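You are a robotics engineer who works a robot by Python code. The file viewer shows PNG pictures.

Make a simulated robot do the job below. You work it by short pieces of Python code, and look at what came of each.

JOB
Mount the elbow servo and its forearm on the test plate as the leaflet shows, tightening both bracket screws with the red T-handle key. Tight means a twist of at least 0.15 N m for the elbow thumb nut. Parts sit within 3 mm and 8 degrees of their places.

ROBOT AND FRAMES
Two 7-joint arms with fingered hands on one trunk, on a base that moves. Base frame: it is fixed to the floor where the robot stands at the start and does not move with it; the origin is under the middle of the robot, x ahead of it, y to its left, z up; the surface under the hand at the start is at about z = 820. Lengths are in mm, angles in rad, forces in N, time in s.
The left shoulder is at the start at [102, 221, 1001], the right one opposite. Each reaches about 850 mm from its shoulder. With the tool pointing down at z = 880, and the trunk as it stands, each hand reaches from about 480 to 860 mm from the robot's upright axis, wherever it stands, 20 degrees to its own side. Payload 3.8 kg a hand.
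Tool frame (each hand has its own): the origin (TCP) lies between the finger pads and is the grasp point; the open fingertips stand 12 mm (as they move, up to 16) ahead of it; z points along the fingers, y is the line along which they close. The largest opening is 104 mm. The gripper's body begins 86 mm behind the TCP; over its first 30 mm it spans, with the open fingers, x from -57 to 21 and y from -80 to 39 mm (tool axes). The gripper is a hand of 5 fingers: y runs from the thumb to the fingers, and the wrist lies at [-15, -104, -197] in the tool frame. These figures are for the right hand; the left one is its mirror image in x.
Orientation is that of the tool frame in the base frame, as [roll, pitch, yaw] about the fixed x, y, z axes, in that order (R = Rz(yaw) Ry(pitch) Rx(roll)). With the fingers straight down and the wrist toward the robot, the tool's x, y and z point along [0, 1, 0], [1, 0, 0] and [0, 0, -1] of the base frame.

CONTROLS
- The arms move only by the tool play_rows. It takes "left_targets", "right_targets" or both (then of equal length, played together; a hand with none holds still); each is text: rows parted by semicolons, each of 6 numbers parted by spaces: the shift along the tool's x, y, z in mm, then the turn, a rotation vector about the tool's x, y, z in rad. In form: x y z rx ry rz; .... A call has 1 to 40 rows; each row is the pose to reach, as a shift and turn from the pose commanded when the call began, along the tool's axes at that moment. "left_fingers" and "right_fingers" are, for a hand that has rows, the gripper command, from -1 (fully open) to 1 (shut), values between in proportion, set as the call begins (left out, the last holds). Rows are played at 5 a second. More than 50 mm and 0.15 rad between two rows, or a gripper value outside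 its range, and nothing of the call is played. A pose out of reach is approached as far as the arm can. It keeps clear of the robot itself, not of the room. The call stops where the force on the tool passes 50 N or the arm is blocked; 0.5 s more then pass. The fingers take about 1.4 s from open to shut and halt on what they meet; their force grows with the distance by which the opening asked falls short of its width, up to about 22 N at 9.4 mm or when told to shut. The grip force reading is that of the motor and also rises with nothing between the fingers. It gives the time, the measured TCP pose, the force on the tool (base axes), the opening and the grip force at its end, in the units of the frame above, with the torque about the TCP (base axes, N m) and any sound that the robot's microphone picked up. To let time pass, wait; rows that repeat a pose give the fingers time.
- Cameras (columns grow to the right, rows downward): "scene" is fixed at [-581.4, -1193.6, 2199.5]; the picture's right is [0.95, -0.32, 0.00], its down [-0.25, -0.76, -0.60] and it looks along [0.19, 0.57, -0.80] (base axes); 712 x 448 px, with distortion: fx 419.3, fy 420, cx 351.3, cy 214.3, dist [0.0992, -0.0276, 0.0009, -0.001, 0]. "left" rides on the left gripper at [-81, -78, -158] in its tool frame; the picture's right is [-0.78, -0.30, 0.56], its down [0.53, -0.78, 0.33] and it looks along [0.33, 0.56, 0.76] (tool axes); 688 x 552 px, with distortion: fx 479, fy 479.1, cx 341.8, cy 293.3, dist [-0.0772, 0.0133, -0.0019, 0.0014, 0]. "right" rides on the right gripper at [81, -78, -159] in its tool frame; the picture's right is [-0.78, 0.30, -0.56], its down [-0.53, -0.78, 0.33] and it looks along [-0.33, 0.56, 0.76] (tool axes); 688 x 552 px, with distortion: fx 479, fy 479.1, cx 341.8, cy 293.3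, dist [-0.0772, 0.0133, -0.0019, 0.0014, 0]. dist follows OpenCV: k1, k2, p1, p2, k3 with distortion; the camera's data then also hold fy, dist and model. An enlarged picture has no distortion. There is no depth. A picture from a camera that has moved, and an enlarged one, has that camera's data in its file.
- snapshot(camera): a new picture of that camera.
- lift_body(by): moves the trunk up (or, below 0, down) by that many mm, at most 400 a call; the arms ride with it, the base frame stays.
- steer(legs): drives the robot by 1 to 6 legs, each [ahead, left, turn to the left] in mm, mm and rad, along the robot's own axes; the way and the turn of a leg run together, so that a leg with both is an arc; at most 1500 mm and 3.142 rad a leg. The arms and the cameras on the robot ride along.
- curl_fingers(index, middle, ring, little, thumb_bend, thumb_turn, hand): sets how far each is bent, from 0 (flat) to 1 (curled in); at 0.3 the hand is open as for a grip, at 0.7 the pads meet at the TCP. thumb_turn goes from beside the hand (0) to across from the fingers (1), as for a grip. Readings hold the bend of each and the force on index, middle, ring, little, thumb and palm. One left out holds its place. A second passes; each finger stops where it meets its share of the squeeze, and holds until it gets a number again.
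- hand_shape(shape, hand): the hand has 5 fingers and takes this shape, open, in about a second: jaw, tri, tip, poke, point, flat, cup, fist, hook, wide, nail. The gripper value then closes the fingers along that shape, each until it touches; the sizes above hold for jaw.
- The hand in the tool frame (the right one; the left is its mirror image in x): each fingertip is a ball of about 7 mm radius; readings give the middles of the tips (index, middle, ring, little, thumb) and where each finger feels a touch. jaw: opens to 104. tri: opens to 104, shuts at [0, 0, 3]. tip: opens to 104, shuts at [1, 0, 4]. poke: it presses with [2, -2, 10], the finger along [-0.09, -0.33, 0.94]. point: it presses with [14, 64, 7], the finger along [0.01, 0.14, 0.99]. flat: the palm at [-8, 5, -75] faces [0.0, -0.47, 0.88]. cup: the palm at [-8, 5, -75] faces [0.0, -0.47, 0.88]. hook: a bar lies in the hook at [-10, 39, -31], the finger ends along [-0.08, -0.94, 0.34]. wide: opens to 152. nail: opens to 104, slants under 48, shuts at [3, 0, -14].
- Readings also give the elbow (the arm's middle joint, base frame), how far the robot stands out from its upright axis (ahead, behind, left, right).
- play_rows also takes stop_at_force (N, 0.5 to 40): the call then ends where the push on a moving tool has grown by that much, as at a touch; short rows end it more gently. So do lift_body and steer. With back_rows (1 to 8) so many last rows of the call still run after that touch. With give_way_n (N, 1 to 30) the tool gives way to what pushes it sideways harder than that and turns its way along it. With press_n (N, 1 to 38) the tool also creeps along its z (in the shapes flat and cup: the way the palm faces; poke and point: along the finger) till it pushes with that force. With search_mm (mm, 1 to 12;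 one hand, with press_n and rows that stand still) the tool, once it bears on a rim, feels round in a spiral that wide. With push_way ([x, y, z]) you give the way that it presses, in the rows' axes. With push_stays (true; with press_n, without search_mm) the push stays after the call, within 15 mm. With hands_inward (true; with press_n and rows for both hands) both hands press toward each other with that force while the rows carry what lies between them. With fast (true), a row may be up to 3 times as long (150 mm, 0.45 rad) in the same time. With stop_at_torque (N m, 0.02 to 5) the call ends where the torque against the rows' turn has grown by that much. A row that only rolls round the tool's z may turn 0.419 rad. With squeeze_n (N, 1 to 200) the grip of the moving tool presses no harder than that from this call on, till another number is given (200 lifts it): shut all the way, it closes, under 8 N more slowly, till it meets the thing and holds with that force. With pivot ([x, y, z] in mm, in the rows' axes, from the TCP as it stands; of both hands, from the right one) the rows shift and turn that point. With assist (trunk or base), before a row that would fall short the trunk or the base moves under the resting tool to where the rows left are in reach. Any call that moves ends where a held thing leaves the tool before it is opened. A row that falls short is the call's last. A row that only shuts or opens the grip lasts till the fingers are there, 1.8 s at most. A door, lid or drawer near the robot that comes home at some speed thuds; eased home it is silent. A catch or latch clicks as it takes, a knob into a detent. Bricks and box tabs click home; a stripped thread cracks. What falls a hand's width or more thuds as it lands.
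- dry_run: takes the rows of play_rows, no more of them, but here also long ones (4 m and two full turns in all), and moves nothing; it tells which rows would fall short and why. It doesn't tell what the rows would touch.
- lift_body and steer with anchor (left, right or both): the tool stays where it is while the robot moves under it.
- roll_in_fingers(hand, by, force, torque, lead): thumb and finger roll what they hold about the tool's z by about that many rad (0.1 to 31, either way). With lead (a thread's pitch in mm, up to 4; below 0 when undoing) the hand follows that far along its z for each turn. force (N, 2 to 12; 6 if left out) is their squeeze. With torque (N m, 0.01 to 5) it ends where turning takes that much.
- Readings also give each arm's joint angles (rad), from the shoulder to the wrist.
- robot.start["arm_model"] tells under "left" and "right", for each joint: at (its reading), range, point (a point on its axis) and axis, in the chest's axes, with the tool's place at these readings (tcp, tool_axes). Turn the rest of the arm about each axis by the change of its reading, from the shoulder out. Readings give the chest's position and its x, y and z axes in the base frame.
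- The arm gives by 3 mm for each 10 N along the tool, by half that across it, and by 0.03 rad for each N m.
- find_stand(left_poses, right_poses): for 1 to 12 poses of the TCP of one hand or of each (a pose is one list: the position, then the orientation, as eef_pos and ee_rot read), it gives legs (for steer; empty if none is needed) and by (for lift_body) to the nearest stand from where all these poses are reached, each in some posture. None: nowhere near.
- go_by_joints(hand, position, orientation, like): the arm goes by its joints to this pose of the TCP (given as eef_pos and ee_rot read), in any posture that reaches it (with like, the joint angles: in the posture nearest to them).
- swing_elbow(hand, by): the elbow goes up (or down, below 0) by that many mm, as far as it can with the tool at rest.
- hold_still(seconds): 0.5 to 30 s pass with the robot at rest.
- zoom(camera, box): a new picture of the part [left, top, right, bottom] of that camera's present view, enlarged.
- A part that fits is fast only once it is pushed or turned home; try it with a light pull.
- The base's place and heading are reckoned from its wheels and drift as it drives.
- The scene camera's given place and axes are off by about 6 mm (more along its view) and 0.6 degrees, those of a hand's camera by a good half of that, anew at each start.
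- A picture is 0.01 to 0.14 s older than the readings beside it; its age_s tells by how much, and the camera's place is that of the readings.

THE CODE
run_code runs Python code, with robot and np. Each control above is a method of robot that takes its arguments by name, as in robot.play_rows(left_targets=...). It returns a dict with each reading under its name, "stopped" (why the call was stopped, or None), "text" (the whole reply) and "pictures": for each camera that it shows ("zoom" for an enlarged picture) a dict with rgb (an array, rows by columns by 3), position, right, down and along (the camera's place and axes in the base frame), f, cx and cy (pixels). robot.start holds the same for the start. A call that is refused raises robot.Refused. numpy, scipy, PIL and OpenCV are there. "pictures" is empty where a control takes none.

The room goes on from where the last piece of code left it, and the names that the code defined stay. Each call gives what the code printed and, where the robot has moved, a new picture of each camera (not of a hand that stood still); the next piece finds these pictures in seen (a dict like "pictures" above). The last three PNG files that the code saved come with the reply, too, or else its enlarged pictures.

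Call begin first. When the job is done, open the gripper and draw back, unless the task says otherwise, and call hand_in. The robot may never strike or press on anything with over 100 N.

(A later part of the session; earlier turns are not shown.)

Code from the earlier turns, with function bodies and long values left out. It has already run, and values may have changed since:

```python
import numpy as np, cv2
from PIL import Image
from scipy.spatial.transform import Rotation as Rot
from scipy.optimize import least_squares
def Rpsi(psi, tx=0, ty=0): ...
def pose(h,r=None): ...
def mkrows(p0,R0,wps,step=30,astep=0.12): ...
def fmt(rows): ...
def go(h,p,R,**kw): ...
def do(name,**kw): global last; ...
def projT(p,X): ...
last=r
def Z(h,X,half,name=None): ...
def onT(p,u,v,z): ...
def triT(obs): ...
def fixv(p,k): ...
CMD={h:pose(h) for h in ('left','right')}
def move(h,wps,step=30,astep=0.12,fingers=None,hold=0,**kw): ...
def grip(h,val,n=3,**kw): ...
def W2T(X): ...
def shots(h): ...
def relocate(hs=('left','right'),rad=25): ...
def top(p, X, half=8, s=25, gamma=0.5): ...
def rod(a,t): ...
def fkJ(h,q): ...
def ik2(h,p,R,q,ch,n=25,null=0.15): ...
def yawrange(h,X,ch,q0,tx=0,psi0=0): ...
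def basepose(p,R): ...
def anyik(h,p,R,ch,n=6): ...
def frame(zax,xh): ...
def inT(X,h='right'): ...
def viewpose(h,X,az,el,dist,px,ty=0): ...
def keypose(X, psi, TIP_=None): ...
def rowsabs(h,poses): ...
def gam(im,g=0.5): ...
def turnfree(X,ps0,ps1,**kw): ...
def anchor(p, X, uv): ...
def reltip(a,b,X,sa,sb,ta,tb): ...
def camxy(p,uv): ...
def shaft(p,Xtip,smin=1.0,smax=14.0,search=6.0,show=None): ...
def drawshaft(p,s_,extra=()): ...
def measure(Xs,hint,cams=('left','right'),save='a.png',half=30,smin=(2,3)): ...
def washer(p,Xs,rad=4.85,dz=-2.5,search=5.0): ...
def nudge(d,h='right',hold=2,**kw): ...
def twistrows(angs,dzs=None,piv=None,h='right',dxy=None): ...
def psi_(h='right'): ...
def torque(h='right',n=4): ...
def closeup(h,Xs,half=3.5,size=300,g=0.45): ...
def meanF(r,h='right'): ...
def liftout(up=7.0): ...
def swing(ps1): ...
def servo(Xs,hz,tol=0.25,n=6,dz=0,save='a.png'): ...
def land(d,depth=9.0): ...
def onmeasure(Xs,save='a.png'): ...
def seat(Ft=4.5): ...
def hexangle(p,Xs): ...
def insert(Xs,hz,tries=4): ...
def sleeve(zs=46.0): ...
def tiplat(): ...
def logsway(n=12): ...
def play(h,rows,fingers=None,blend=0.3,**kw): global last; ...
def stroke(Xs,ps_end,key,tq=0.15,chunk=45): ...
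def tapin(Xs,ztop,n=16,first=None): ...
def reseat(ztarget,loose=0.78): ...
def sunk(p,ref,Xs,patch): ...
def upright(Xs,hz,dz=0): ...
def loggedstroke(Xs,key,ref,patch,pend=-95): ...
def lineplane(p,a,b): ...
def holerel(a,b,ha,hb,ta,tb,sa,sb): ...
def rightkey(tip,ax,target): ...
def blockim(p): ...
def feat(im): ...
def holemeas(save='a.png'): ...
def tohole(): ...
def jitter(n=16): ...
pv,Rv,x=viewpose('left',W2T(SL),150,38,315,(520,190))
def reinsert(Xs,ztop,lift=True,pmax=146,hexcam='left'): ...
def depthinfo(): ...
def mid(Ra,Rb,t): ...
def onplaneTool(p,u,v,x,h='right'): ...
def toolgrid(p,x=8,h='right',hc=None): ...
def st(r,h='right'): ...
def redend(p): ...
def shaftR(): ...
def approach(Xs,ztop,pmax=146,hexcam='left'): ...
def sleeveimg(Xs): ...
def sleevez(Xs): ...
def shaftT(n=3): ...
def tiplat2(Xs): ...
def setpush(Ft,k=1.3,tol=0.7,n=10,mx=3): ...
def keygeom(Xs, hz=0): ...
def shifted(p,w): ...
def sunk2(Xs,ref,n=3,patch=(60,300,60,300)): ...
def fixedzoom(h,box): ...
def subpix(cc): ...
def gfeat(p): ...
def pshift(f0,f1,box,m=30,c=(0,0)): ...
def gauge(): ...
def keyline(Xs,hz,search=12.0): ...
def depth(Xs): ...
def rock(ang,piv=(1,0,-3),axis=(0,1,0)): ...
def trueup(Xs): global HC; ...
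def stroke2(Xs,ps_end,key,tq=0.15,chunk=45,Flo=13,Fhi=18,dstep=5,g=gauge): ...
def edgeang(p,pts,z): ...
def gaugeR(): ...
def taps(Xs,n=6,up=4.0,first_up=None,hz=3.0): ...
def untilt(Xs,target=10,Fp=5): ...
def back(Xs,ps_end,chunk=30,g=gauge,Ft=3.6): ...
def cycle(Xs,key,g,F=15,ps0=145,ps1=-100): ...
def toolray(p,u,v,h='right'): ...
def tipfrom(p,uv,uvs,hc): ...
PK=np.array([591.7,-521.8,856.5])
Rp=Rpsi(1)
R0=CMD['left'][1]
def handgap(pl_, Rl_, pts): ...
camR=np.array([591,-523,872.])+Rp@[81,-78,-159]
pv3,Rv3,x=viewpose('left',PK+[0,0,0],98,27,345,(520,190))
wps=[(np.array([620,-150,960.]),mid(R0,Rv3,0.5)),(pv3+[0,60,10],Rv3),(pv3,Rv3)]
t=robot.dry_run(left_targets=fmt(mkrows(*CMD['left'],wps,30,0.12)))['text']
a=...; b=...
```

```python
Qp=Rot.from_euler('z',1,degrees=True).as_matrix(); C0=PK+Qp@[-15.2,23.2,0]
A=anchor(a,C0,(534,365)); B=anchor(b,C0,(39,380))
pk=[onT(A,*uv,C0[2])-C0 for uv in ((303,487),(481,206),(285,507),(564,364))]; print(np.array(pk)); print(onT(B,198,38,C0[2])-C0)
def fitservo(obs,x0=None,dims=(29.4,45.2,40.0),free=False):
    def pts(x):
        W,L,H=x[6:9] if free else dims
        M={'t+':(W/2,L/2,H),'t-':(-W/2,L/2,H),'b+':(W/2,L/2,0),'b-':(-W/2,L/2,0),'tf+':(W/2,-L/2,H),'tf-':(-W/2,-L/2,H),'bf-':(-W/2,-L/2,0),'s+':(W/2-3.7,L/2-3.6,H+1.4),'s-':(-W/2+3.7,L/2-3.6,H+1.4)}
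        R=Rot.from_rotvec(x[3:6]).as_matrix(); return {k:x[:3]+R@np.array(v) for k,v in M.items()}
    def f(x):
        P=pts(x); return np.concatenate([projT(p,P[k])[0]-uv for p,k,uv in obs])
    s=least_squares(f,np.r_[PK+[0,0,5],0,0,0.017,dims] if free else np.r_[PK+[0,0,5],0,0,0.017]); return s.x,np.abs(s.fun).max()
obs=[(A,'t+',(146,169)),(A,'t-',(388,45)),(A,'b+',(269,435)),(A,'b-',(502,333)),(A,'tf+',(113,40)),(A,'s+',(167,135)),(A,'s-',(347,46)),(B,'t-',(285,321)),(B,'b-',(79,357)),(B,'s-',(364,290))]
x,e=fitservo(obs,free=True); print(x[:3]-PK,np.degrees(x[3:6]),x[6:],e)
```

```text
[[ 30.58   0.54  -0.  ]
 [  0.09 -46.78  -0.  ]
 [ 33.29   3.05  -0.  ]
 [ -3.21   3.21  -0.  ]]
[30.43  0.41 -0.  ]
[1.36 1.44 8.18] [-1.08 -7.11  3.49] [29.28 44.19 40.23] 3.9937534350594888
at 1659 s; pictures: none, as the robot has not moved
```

```python
print(CMD)
print(pose('right'),pose('left'))
print(PK,C0)
```

```text
{'left': (array([ 658.04, -341.42,  909.79]), array([[ 0.98,  0.18,  0.1 ],
       [ 0.21, -0.86, -0.47],
       [-0.  ,  0.48, -0.88]])), 'right': (array([ 590.89, -523.05,  899.91]), array([[-0.02,  1.  ,  0.  ],
       [ 1.  ,  0.02,  0.  ],
       [ 0.  ,  0.  , -1.  ]]))}
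(array([ 590.17, -523.16,  899.7 ]), array([[-0.01,  1.  ,  0.  ],
       [ 1.  ,  0.01,  0.  ],
       [ 0.  ,  0.  , -1.  ]])) (array([ 658.26, -341.92,  907.7 ]), array([[ 0.98,  0.19,  0.1 ],
       [ 0.21, -0.86, -0.47],
       [ 0.  ,  0.48, -0.88]]))
[ 591.7 -521.8  856.5] [ 576.1  -498.87  856.5 ]
at 1659 s; pictures: none, as the robot has not moved
```

```python
zl=Z('left',PK+[0,0,22],48,'a.png')
zr=Z('right',PK+[0,0,22],50,'b.png')
Image.fromarray(robot.snapshot(camera='scene')['pictures']['scene']['rgb']).save('c.png')
print(zl['rgb'].shape,zr['rgb'].shape)
st(last)
```

```text
(548, 688, 3) (548, 688, 3)
[0.62, 0.62, 1.0, 1.0, 0.68, 1.0] [4.5, 3.7, 0.0, 0.0, 8.2, 0.0] F [-0.17 -0.15 -1.07] [[7.6, 13.2, 4.0], [-9.7, 14.6, 4.4], None, None, [-0.4, -17.5, 4.8]]
at 1659 s; pictures: a.png, b.png, c.png
```

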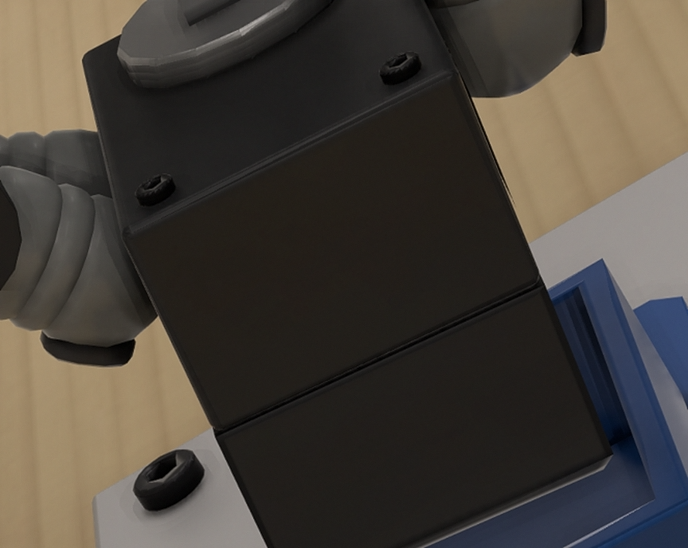

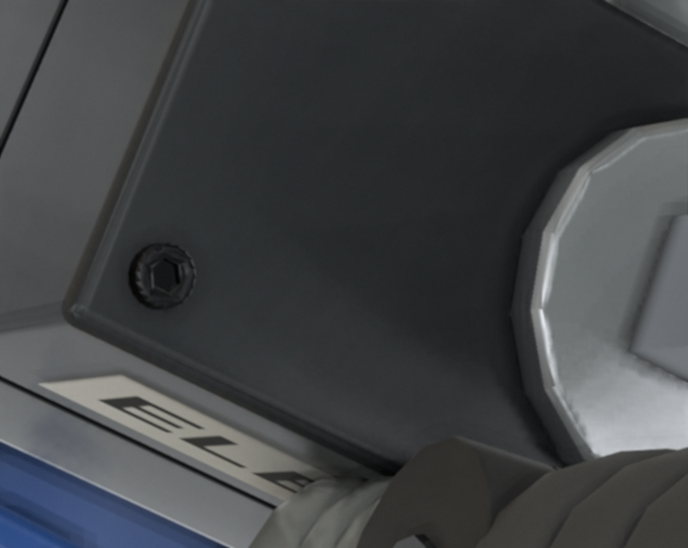

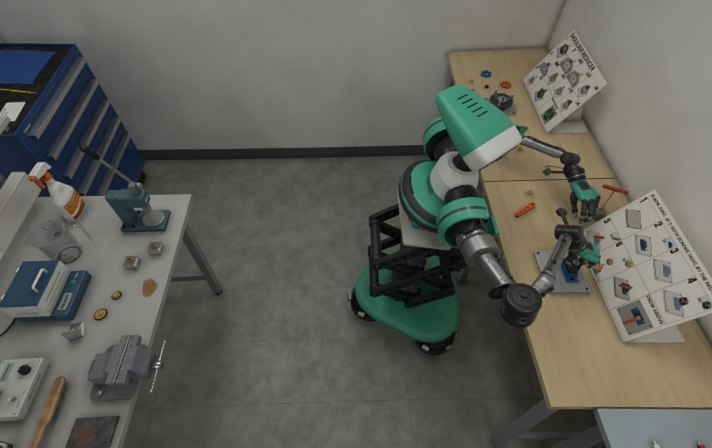

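```python
B=PK+np.array([1.4,1.4,8.2]); Rs=Rot.from_rotvec(np.radians([-1.1,-7.1,3.5])).as_matrix()
Rtg=Rot.from_euler('z',1,degrees=True).as_matrix()
Q=Rtg@Rs.T
p,R=CMD['right']
Bn=PK+np.array([0,0,7.0])
pn=Bn+Q@(p-B); Rn=Q@R
print(pn,np.degrees(Rot.from_matrix(Rpsi(0).T@Rn).as_rotvec()))
r=move('right',[(pn,Rn)],step=3,astep=0.03,hold=3,blend=0)
st(r); print(pose('right'))
zl=Z('left',PK+[0,0,20],75,'a.png')
zr=Z('right',PK+[0,0,22],135,'b.png')
```

```text
[ 593.74 -525.08  898.67] [7.07 1.14 1.63]
[0.62, 0.62, 1.0, 1.0, 0.68, 1.0] [4.4, 3.8, 0.1, 0.1, 8.3, 0.0] F [-0.31  0.08 -0.81] [[8.4, 12.9, 3.4], [-9.6, 14.4, 4.0], None, None, [-0.5, -17.8, 5.5]]
(array([ 591.91, -525.03,  898.2 ]), array([[ 0.03,  0.99, -0.12],
       [ 1.  , -0.03,  0.02],
       [ 0.02, -0.12, -0.99]]))
at 1661 s; pictures: scene, right, a.png, b.png
```

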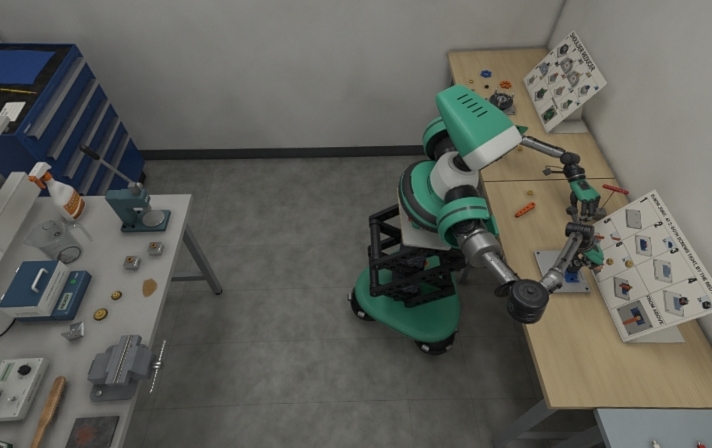

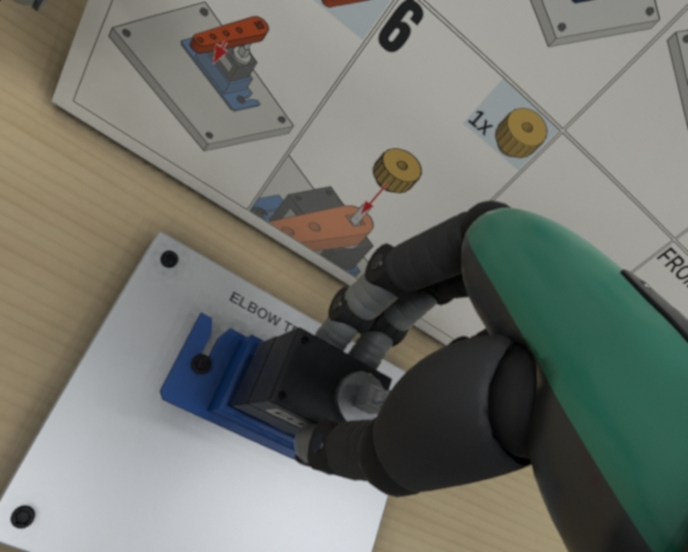

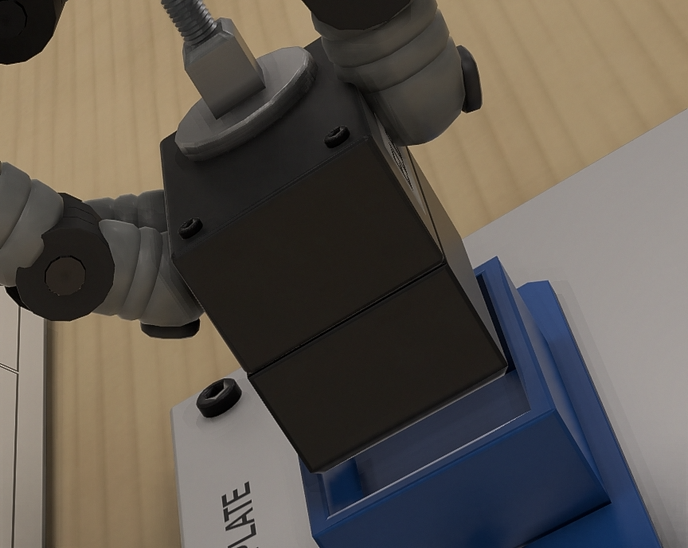

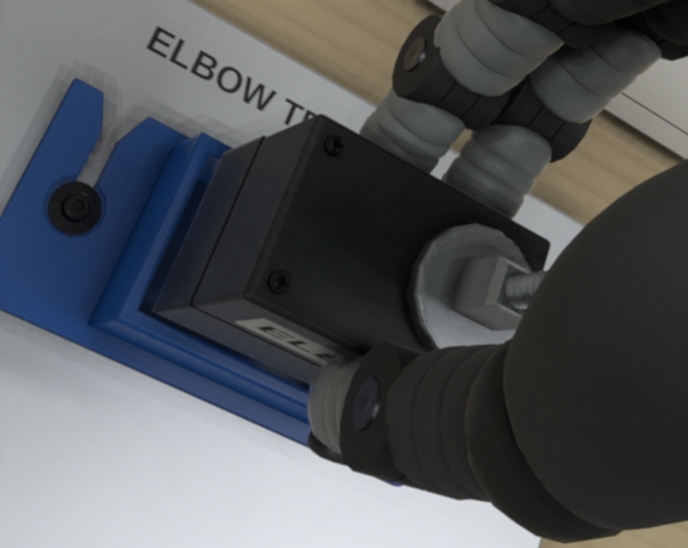

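```python
al=anchor(zl,C0,(530,411)); ar=anchor(zr,C0,(138,310))
obs=[(al,'t+',(173,260)),(al,'t-',(366,135)),(al,'b+',(313,472)),(al,'b-',(507,371)),(al,'tf+',(161,140)),(al,'s+',(190,227)),(al,'s-',(336,136)),
(ar,'t+',(321,115)),(ar,'t-',(245,296)),(ar,'b-',(153,313)),(ar,'b+',(222,154)),(ar,'tf+',(550,243)),(ar,'s+',(335,145)),(ar,'s-',(279,281))]
for fr in (False,True):
    x,e=fitservo(obs,free=fr); print(x[:3]-PK,np.degrees(x[3:6]),x[6:],e)
def drawpk(p,name):
    im=p['rgb'].copy(); Rz=Rot.from_euler('z',1,degrees=True).as_matrix()
    P=[PK+Rz@np.array([a*15.25,b*23.35,0]) for a,b in [(1,1),(1,-1),(-1,-1),(-1,1)]]
    uv=projT(p,np.array(P))
    cv2.polylines(im,[np.round(uv*16).astype(np.int32)],True,(255,255,0),1,cv2.LINE_AA,4)
    Image.fromarray(gam(im) if False else im).save(name)
drawpk(al,'a.png'); drawpk(ar,'b.png')
```

```text
[-0.97  0.18  7.53] [0.36 0.08 0.77] [] 3.991072880175693
[-0.89  0.18  7.31] [ 0.14 -0.02  0.89] [29.14 44.96 40.39] 3.104484933504409
at 1661 s; pictures: a.png, b.png
```

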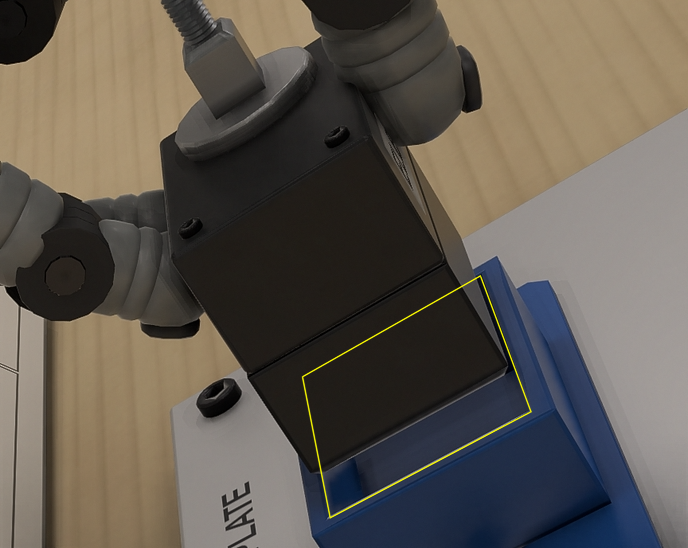

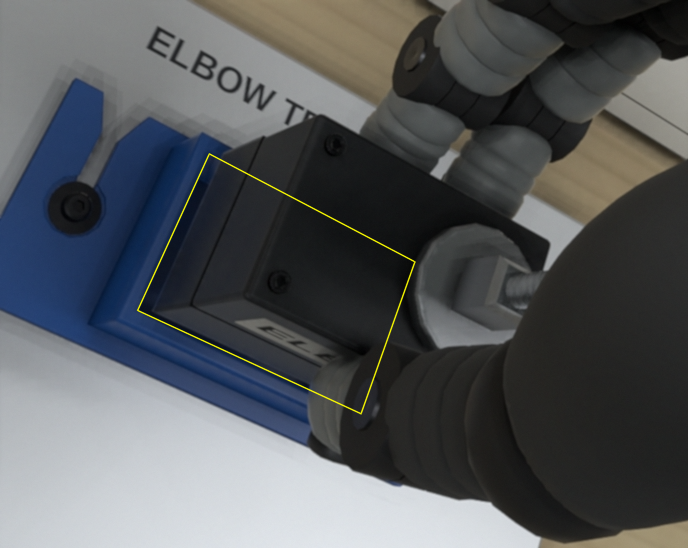

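```python
r=nudge([0.9,-0.2,-5.2],step=2,hold=3,stop_at_force=3)
st(r); print(r['stopped'],pose('right')[0],CMD['right'][0])
zl=Z('left',PK+[0,0,18],75,'a.png')
zr=Z('right',PK+[0,0,22],135,'b.png')
```

```text
[0.62, 0.62, 1.0, 1.0, 0.68, 1.0] [4.5, 3.8, 0.0, 0.1, 8.1, 0.0] F [ 0.15 -0.12 -1.06] [[8.1, 12.5, 4.2], [-9.6, 13.5, 4.3], None, None, [-0.8, -17.3, 5.4]]
None [ 593.42 -525.19  893.  ] [ 594.64 -525.28  893.47]
at 1662 s; pictures: scene, right, a.png, b.png
```

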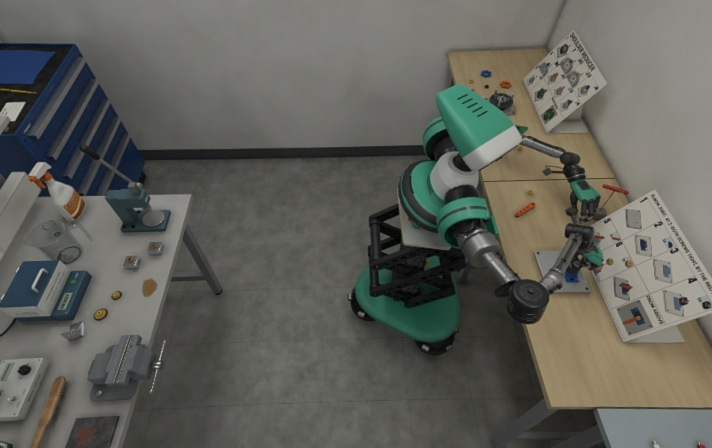

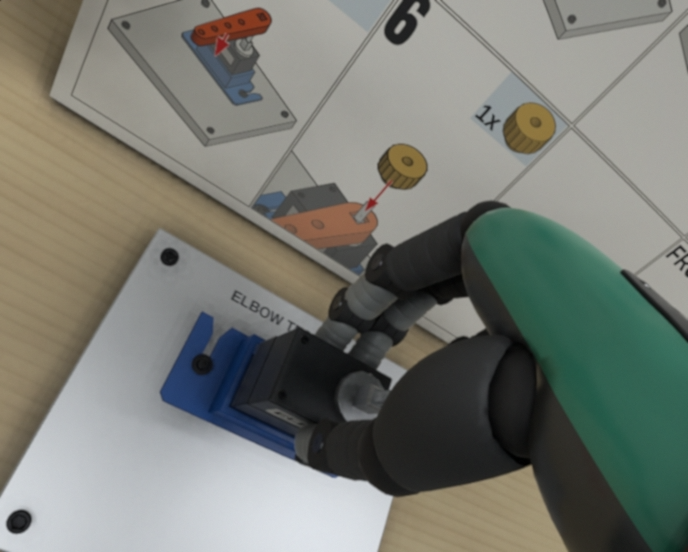

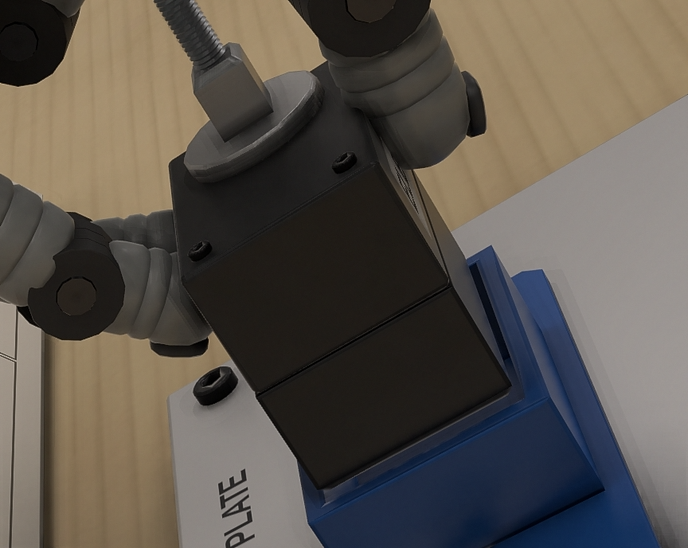

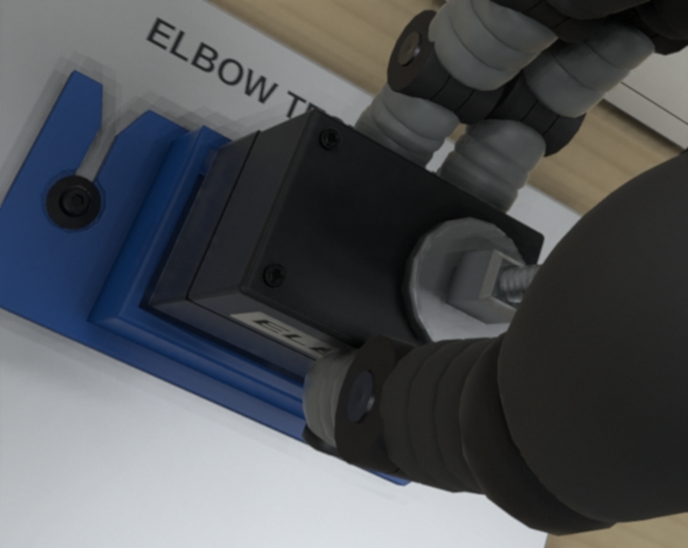

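```python
al=anchor(zl,C0,(525,401)); ar=anchor(zr,C0,(138,305))
obs=[(al,'t+',(183,283)),(al,'t-',(375,160)),(al,'b+',(318,489)),(al,'b-',(511,389)),(al,'tf+',(169,163)),(al,'s+',(199,250)),(al,'s-',(344,161)),
(ar,'t+',(315,109)),(ar,'t-',(240,290)),(ar,'b-',(149,306)),(ar,'b+',(217,149)),(ar,'tf+',(544,235)),(ar,'s+',(329,138)),(ar,'s-',(273,275))]
for fr in (False,True):
    x,e=fitservo(obs,free=fr); print(x[:3]-PK,np.degrees(x[3:6]),x[6:],e)
drawpk(al,'a.png'); drawpk(ar,'b.png')
```

```text
[ 0.09 -0.24  2.36] [ 0.31 -0.02  1.2 ] [] 3.6991220121417996
[ 0.1  -0.14  2.37] [ 0.18 -0.07  1.19] [29.26 44.84 40.06] 3.272514635472845
at 1662 s; pictures: a.png, b.png
```

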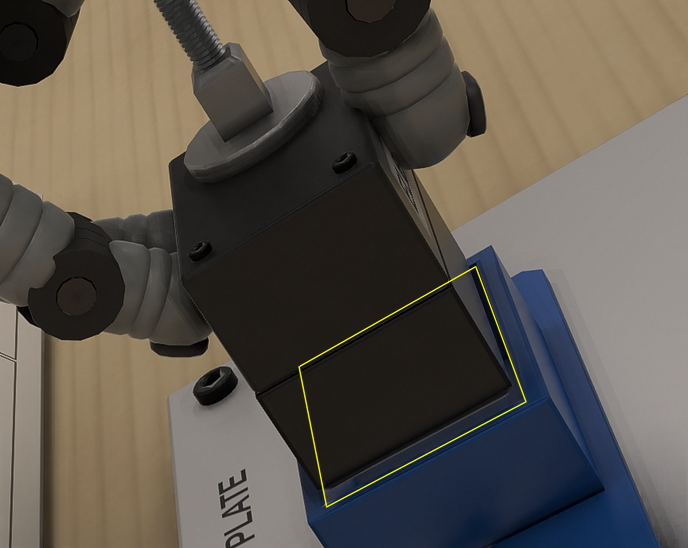

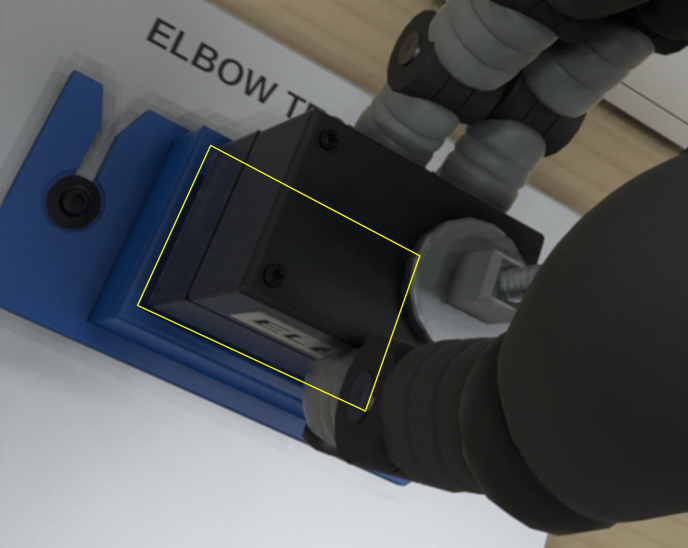

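```python
for i in range(4):
    r=nudge([0,0,-3],step=1.5,hold=2,stop_at_force=4)
    print(r['stopped'],pose('right')[0],CMD['right'][0]); st(r)
    if r['stopped'] or meanF(r)[2]>2: break
zl=Z('left',PK+[0,0,14],75,'a.png')
```

```text
None [ 594.18 -525.27  891.1 ] [ 594.64 -525.28  890.47]
[0.62, 0.62, 1.0, 1.0, 0.68, 1.0] [4.3, 3.6, 0.0, 0.0, 8.3, 0.0] F [ 0.18  0.22 -1.2 ] [[8.7, 13.0, 4.5], [-8.0, 12.8, 4.3], None, None, [-1.9, -17.1, 4.5]]
None [ 594.01 -526.06  887.2 ] [ 594.64 -525.28  887.47]
[0.62, 0.62, 1.0, 1.0, 0.68, 1.0] [4.4, 3.5, 0.1, 0.0, 8.3, 0.0] F [-0.69 -0.6  -0.76] [[7.2, 12.8, 4.1], [-9.7, 13.2, 3.8], None, None, [-0.8, -16.4, 4.7]]
None [ 593.76 -525.61  885.4 ] [ 594.64 -525.28  884.47]
[0.62, 0.62, 1.0, 1.0, 0.68, 1.0] [4.1, 3.4, 0.0, 0.1, 8.5, 0.0] F [-0.57  0.09 -0.81] [[8.6, 13.2, 4.6], [-9.2, 12.8, 4.0], None, None, [-1.2, -17.6, 4.2]]
None [ 594.9  -525.57  881.2 ] [ 594.64 -525.28  881.47]
[0.62, 0.62, 1.0, 1.0, 0.68, 1.0] [4.2, 3.3, 0.0, 0.0, 8.6, 0.0] F [-1.13  0.4   0.17] [[8.2, 12.8, 4.1], [-9.0, 12.2, 3.7], None, None, [-0.3, -16.7, 4.9]]
at 1666 s; pictures: scene, right, a.png
```

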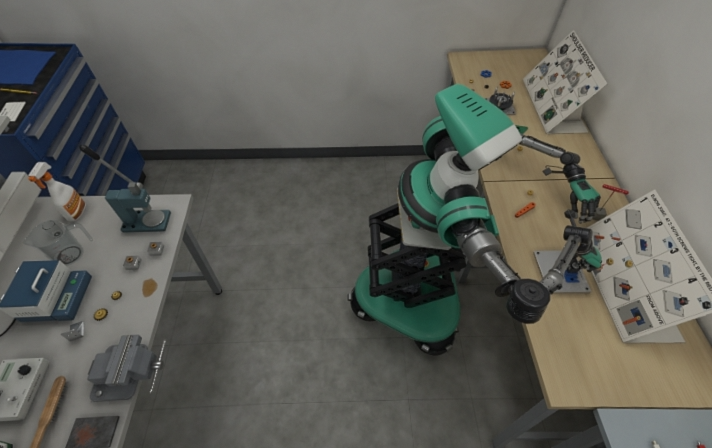

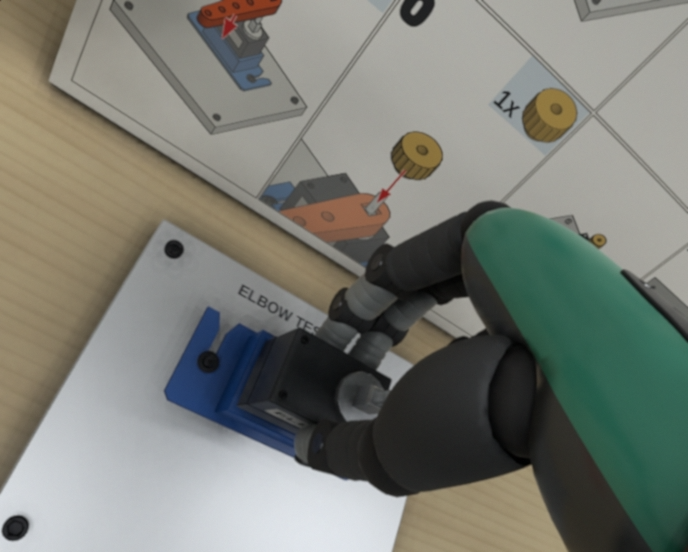

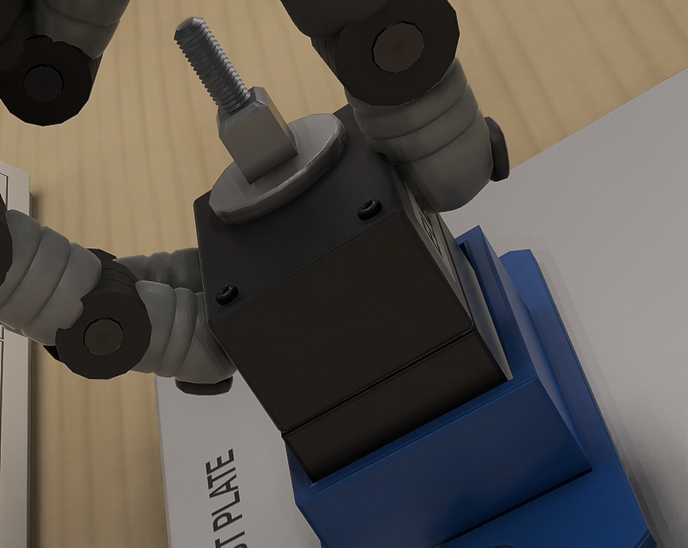

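```python
for i in range(6):
    F=meanF(last)
    r=nudge([np.clip(F[0]*0.3,-0.4,0.4) if abs(F[0])>0.8 else 0,0,-2.5],step=1.25,hold=2,stop_at_force=4)
    print(r['stopped'],pose('right')[0],CMD['right'][0]); st(r)
    if r['stopped'] or meanF(r)[2]>2: break
zl=Z('left',PK+[0,0,14],75,'a.png')
```

```text
None [ 593.77 -523.93  878.2 ] [ 594.3  -525.28  878.97]
[0.62, 0.62, 1.0, 1.0, 0.68, 1.0] [4.5, 3.7, 0.1, 0.0, 8.1, 0.0] F [ 0.23  0.38 -0.76] [[7.8, 13.4, 4.0], [-9.8, 13.1, 3.5], None, None, [-1.5, -17.1, 6.0]]
None [ 593.41 -525.82  875.9 ] [ 594.3  -525.28  876.47]
[0.62, 0.62, 1.0, 1.0, 0.68, 1.0] [4.4, 3.6, 0.0, 0.0, 8.1, 0.0] F [-0.02 -0.1  -0.73] [[9.0, 12.8, 3.7], [-8.8, 12.4, 4.6], None, None, [-0.7, -16.9, 5.3]]
None [ 593.6 -524.4  874.1] [ 594.3  -525.28  873.97]
[0.62, 0.62, 1.0, 1.0, 0.68, 1.0] [4.4, 3.7, 0.1, 0.1, 8.3, 0.0] F [-0.78  0.46  0.23] [[7.8, 12.9, 4.4], [-8.6, 12.2, 4.5], None, None, [-1.5, -16.6, 5.7]]
stopped in row 3 (right hand): the force on the tool changed by as much as was asked; the commanded pose now lies on the row's line, as far along as the tool got [ 593.77 -523.93  873.8 ] [ 593.77 -523.93  873.8 ]
[0.62, 0.62, 1.0, 1.0, 0.68, 1.0] [4.5, 3.7, 0.0, 0.1, 9.0, 0.0] F [-1.46 -0.03  1.8 ] [[7.9, 11.6, 4.4], [-9.1, 13.8, 3.6], None, None, [-1.0, -18.1, 3.7]]
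at 1671 s; pictures: scene, right, a.png
```

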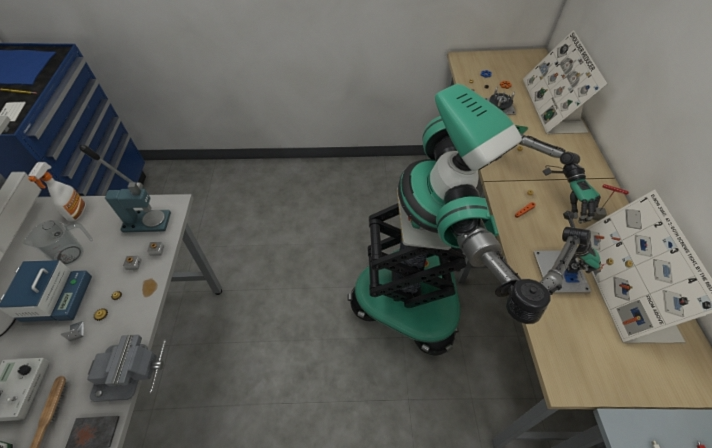

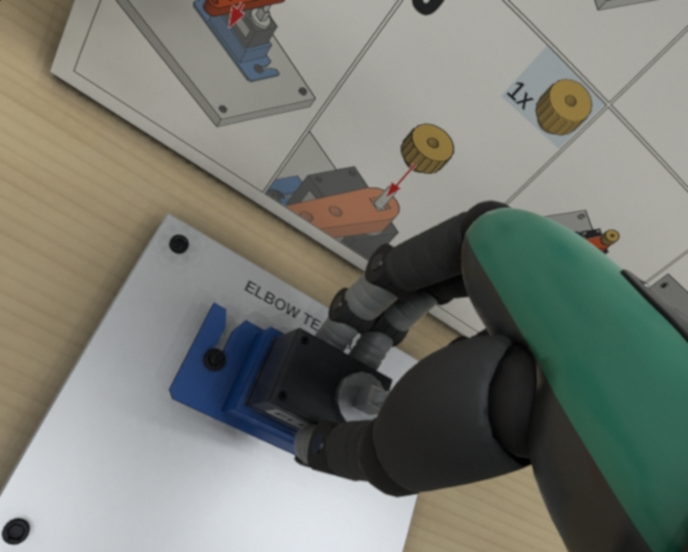

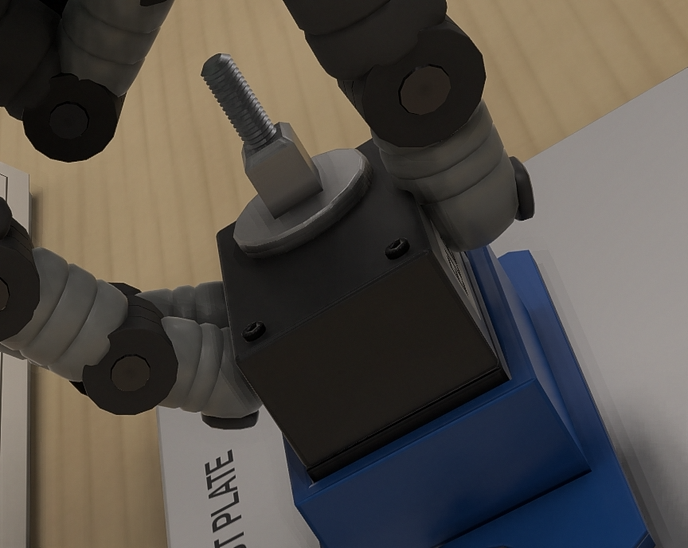

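```python
box=None
z0=Z('left',PK+[0,0,14],75)
for i in range(3):
    r=nudge([-0.3 if i==0 else 0,0,-1.0],step=1,hold=3)
    print(pose('right')[0],CMD['right'][0]); st(r)
    if meanF(r)[2]>5: break
zl=Z('left',PK+[0,0,14],75,'a.png')
Image.fromarray(np.clip(128+3*(zl['rgb'].astype(int)-z0['rgb']),0,255).astype(np.uint8)).save('b.png')
```

```text
[ 593.77 -523.93  873.7 ] [ 593.47 -523.93  872.8 ]
[0.62, 0.62, 1.0, 1.0, 0.68, 1.0] [4.6, 3.7, 0.0, 0.0, 9.1, 0.0] F [-1.    0.08  3.38] [[7.9, 11.5, 4.5], [-10.0, 13.5, 3.7], None, None, [-1.4, -17.7, 3.6]]
[ 593.76 -525.61  872.7 ] [ 593.47 -523.93  871.8 ]
[0.62, 0.62, 1.0, 1.0, 0.68, 1.0] [4.5, 3.7, 0.1, 0.0, 9.3, 0.1] F [-1.03 -0.06  4.86] [[7.8, 11.6, 3.6], [-9.1, 13.5, 3.3], None, None, [-1.5, -18.5, 4.2]]
[ 593.76 -525.61  872.7 ] [ 593.47 -523.93  870.8 ]
[0.62, 0.62, 1.0, 1.0, 0.68, 1.0] [4.6, 3.7, 0.1, 0.1, 9.4, 0.0] F [-1.18 -0.21  4.65] [[8.8, 12.2, 4.7], [-9.5, 13.2, 2.8], None, None, [-1.0, -17.9, 3.8]]
at 1673 s; pictures: scene, a.png, b.png
```

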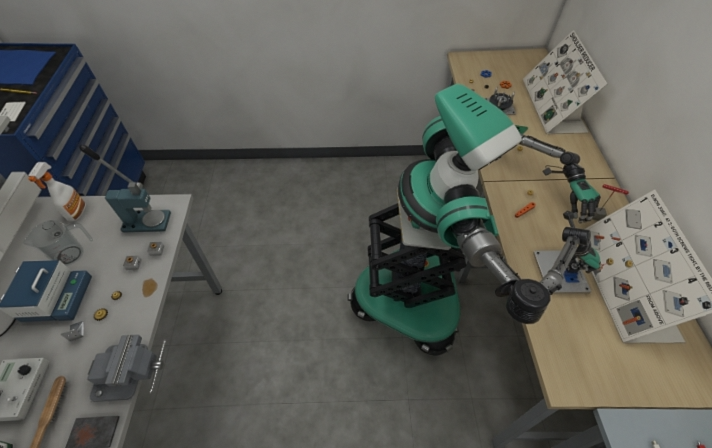

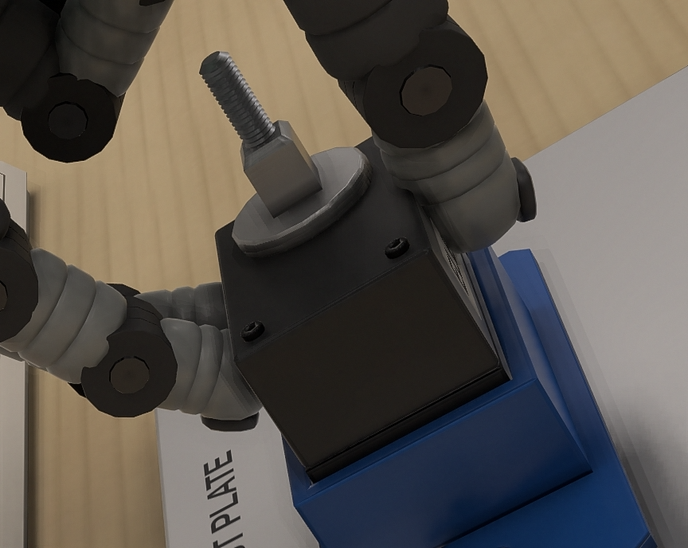

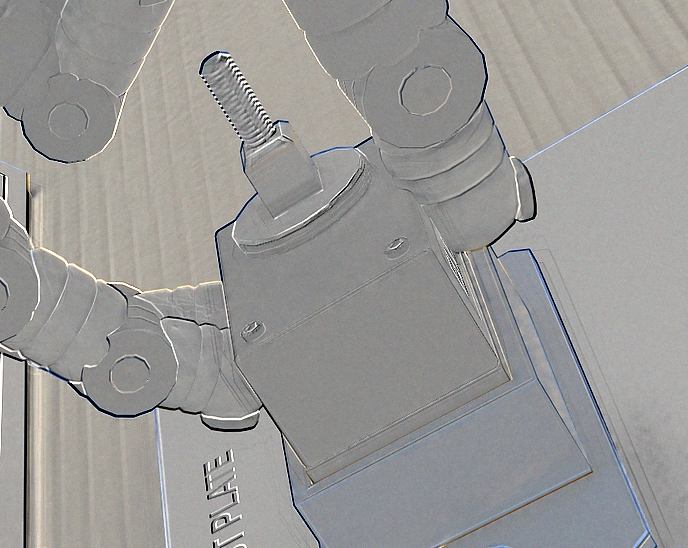

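```python
r=nudge([0,0,2.2],step=1.1,hold=2); st(r)
r=grip('right',0.05,n=5); st(r); print(r['right_opening'] if 'right_opening' in r else [k for k in r if 'open' in k])
r=nudge([0,0,50],step=10,hold=1,stop_at_force=5); print(r['stopped']); st(r)
zl=Z('left',PK+[0,0,14],75,'a.png')
```

```text
[0.62, 0.62, 1.0, 1.0, 0.68, 1.0] [4.4, 3.7, 0.0, 0.1, 9.2, 0.1] F [-0.9  -0.23  3.23] [[8.2, 12.8, 4.7], [-9.1, 12.8, 3.1], None, None, [-0.8, -17.7, 4.0]]
[0.51, 0.51, 0.95, 0.96, 0.52, 1.0] [0.1, 0.0, 0.0, 0.1, 0.0, 0.1] F [-0.16  0.04  0.93] None
[]
None
[0.51, 0.51, 0.95, 0.96, 0.52, 1.0] [0.0, 0.0, 0.0, 0.1, 0.0, 0.0] F [-0.07 -0.13  0.  ] None
at 1679 s; pictures: scene, right, a.png
```

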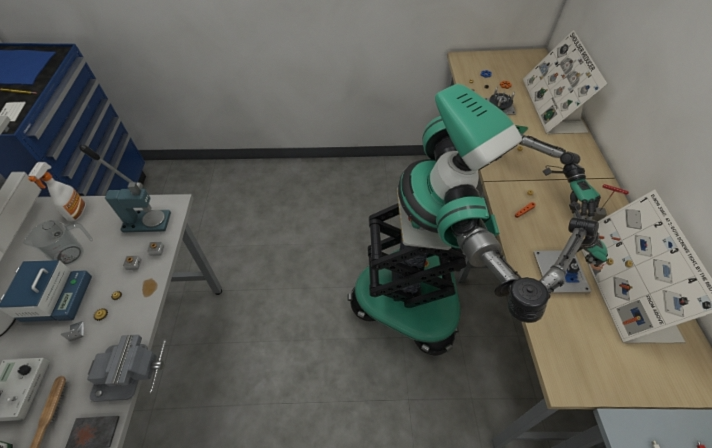

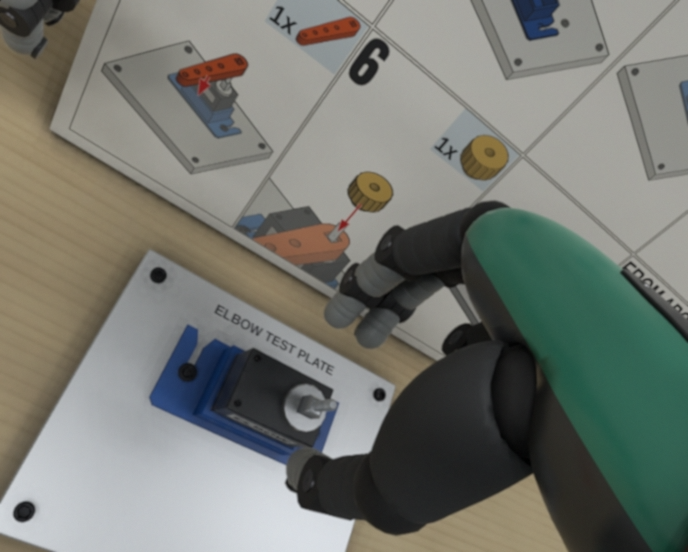

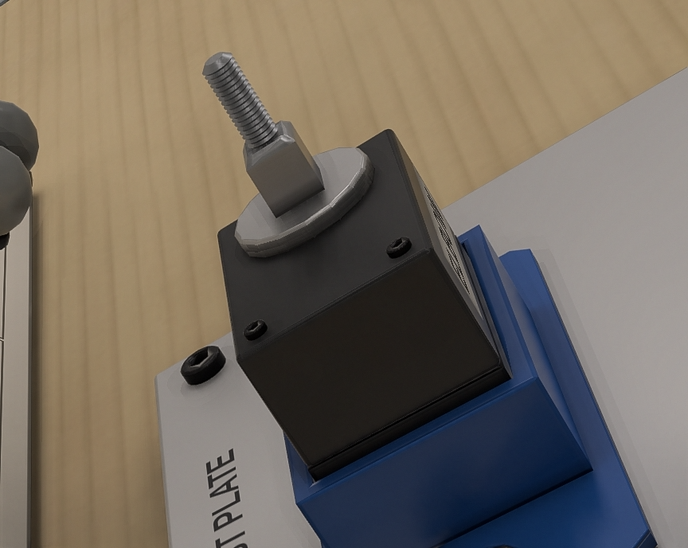

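```python
zr=Z('right',np.array([592,-533,888.]),70,'a.png')
z5=fixedzoom('right',[80,0,400,256]); Image.fromarray(z5['rgb']).save('b.png')
zl=Z('left',np.array([592,-533,888.]),45,'c.png')
print(pose('right')[0])
```

```text
[ 594.13 -524.44  922.3 ]
at 1679 s; pictures: a.png, b.png, c.png
```

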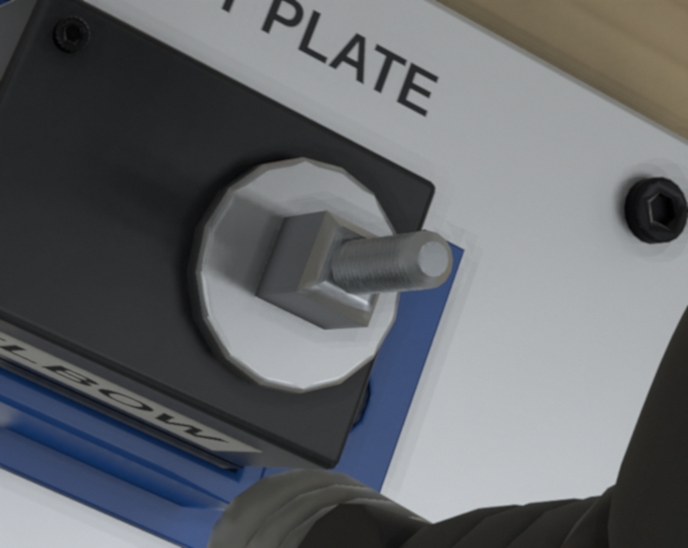

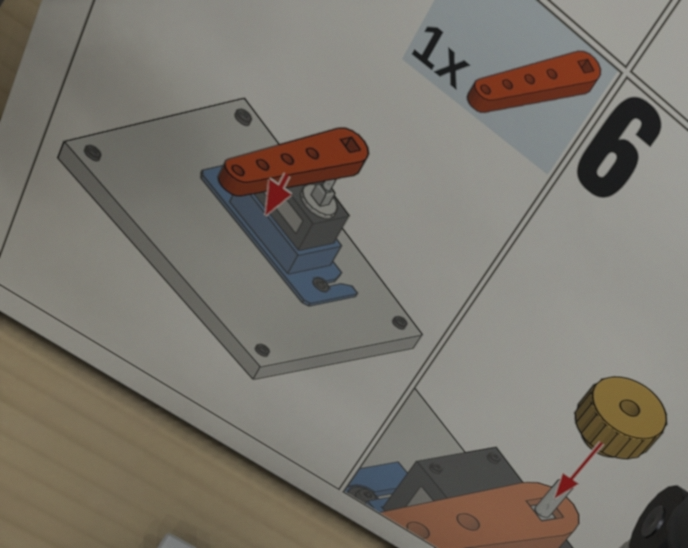

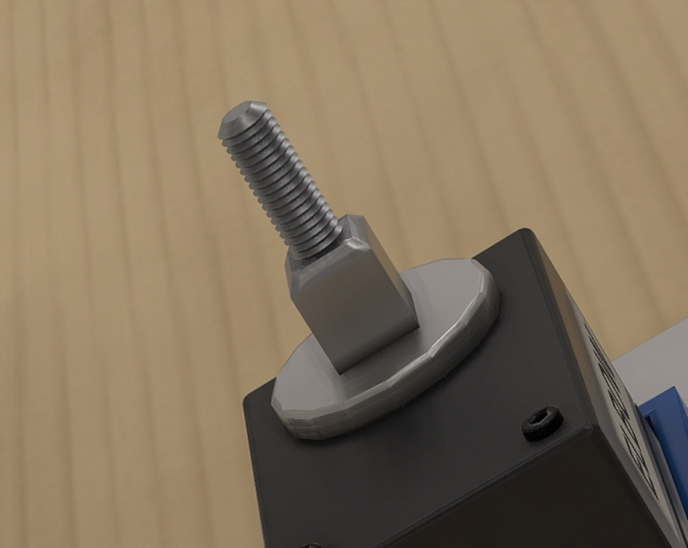

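```python
tipS,e=triT([(zr,433,259),(zl,242,113)]); print('tip',tipS,e)
a,e=triT([(zr,283,217),(zl,339,373)]); print(a,e)
b,e=triT([(zr,257,295),(zl,419,326)]); print(b,e); print(np.linalg.norm(a-b),np.degrees(np.arctan2(*(a-b)[[1,0]])))
c,e=triT([(zr,71,35),(zl,312,552)]); print(c,e)
c,e=triT([(zr,436,186),(zl,244,399)]); print('tf+',c,e)
d,e=triT([(zr,333,467),(zl,527,228)]); print('tf-',d,e)
for z in (881.5,882.5):
  print([onT(zr,u,v,z)[:2] for u,v in [(283,217),(257,295)]])
print(onT(zr,433,259,906.5))
zrS,zlS=zr,zl
```

```text
tip [ 591.47 -532.09  906.66] [0.06, 0.06]
[ 595.37 -527.57  881.96] [0.14, 0.14]
[ 587.63 -528.21  881.68] [0.07, 0.07]
7.769557242470458 4.716824932247595
[ 601.52 -501.57  879.67] [0.24, 0.24]
tf+ [ 606.44 -543.42  878.06] [0.06, 0.06]
tf- [ 577.17 -543.61  878.16] [0.1, 0.1]
[array([ 595.34, -527.74]), array([ 587.6 , -528.27])]
[array([ 595.08, -527.34]), array([ 587.38, -527.87])]
[ 591.58 -532.18  906.5 ]
at 1679 s; pictures: none, as the robot has not moved
```

```python
zr=Z('right',np.array([591.5,-532,887.]),30)
Image.fromarray(gam(zr['rgb'])).save('a.png')
zl=Z('left',np.array([591.5,-532,887.]),22); Image.fromarray(gam(zl['rgb'])).save('b.png')
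```

```text
at 1679 s; pictures: a.png, b.png
```

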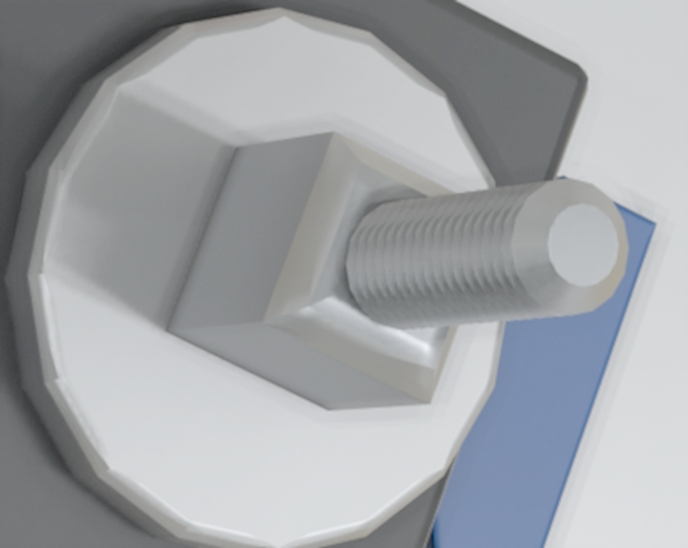

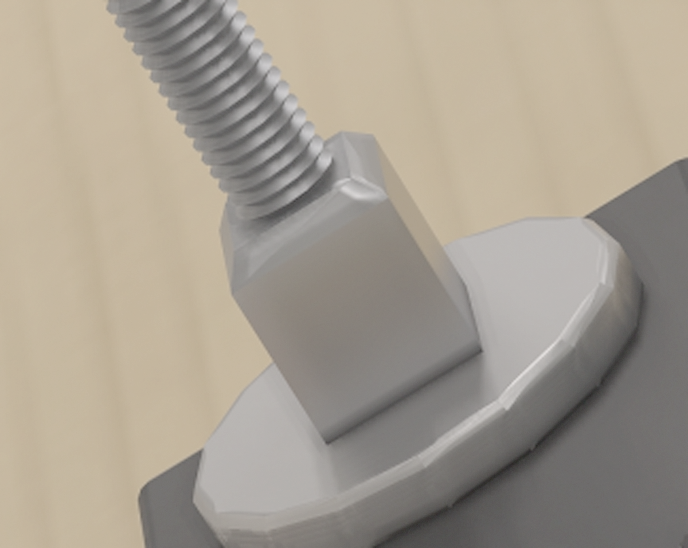

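```python
def hd(a,b): return round(float(np.degrees(np.arctan2(*(b-a)[[1,0]]))),1),round(float(np.linalg.norm(b-a)),2)
B1,B2,B3=[onT(zr,u,v,881.8) for u,v in [(237,148),(168,330),(327,408)]]
print(B1,B2,B3,hd(B2,B1),hd(B3,B2))
T1,e=triT([(zr,333,133),(zl,233,291)]);T2,e=triT([(zr,264,322),(zl,389,198)]);T3,e=triT([(zr,432,403),(zl,374,137)]); print(T1,T2,T3,e)
T1,T2,T3=[onT(zr,u,v,890.2) for u,v in [(333,133),(264,322),(432,403)]]
print(T1,T2,T3,hd(T2,T1),hd(T3,T2),(T1+T3)/2,(B1+B3)/2)
```

```text
[ 595.34 -527.84  881.8 ] [ 587.46 -528.03  881.8 ] [ 587.57 -535.82  881.8 ] (1.4, 7.88) (90.8, 7.8)
[ 595.36 -527.77  890.82] [ 587.54 -528.09  890.61] [ 587.74 -536.14  890.48] [0.09, 0.09]
[ 595.43 -528.02  890.2 ] [ 587.52 -528.26  890.2 ] [ 587.71 -536.27  890.2 ] (1.7, 7.91) (91.3, 8.01) [ 591.57 -532.14  890.2 ] [ 591.45 -531.83  881.8 ]
at 1679 s; pictures: none, as the robot has not moved
```

```python
SH=np.array([591.5,-532.1,881.8])
pl,Rl=CMD['left']
wps=[(np.array([630,-300,930.]),Rl),(np.array([620,-150,960.]),Rl)]
rows=mkrows(pl,Rl,wps,30,0.12)
print(robot.dry_run(left_targets=fmt(rows))['text'][:600])
print(last['left_tips'] if 'left_tips' in last else [k for k in last if k.startswith('right')])
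```

```text
every row is in reach
left fingertips at the last pose, as now bent (base frame): [[537.0, -345.0, 963.0], [555.0, -347.0, 964.0], [575.0, -298.0, 1005.0], [586.0, -295.0, 1010.0], [548.0, -314.0, 948.0]]
['right_eef_pos', 'right_ee_rot', 'right_force', 'right_wrist_torque', 'right_grip_width', 'right_gripper_force', 'right_shape', 'right_bend', 'right_finger forces', 'right_fingertips', 'right_joint angles', 'right_elbow', "right joints allow a turn about the tool's z of"]
at 1679 s; pictures: scene
```

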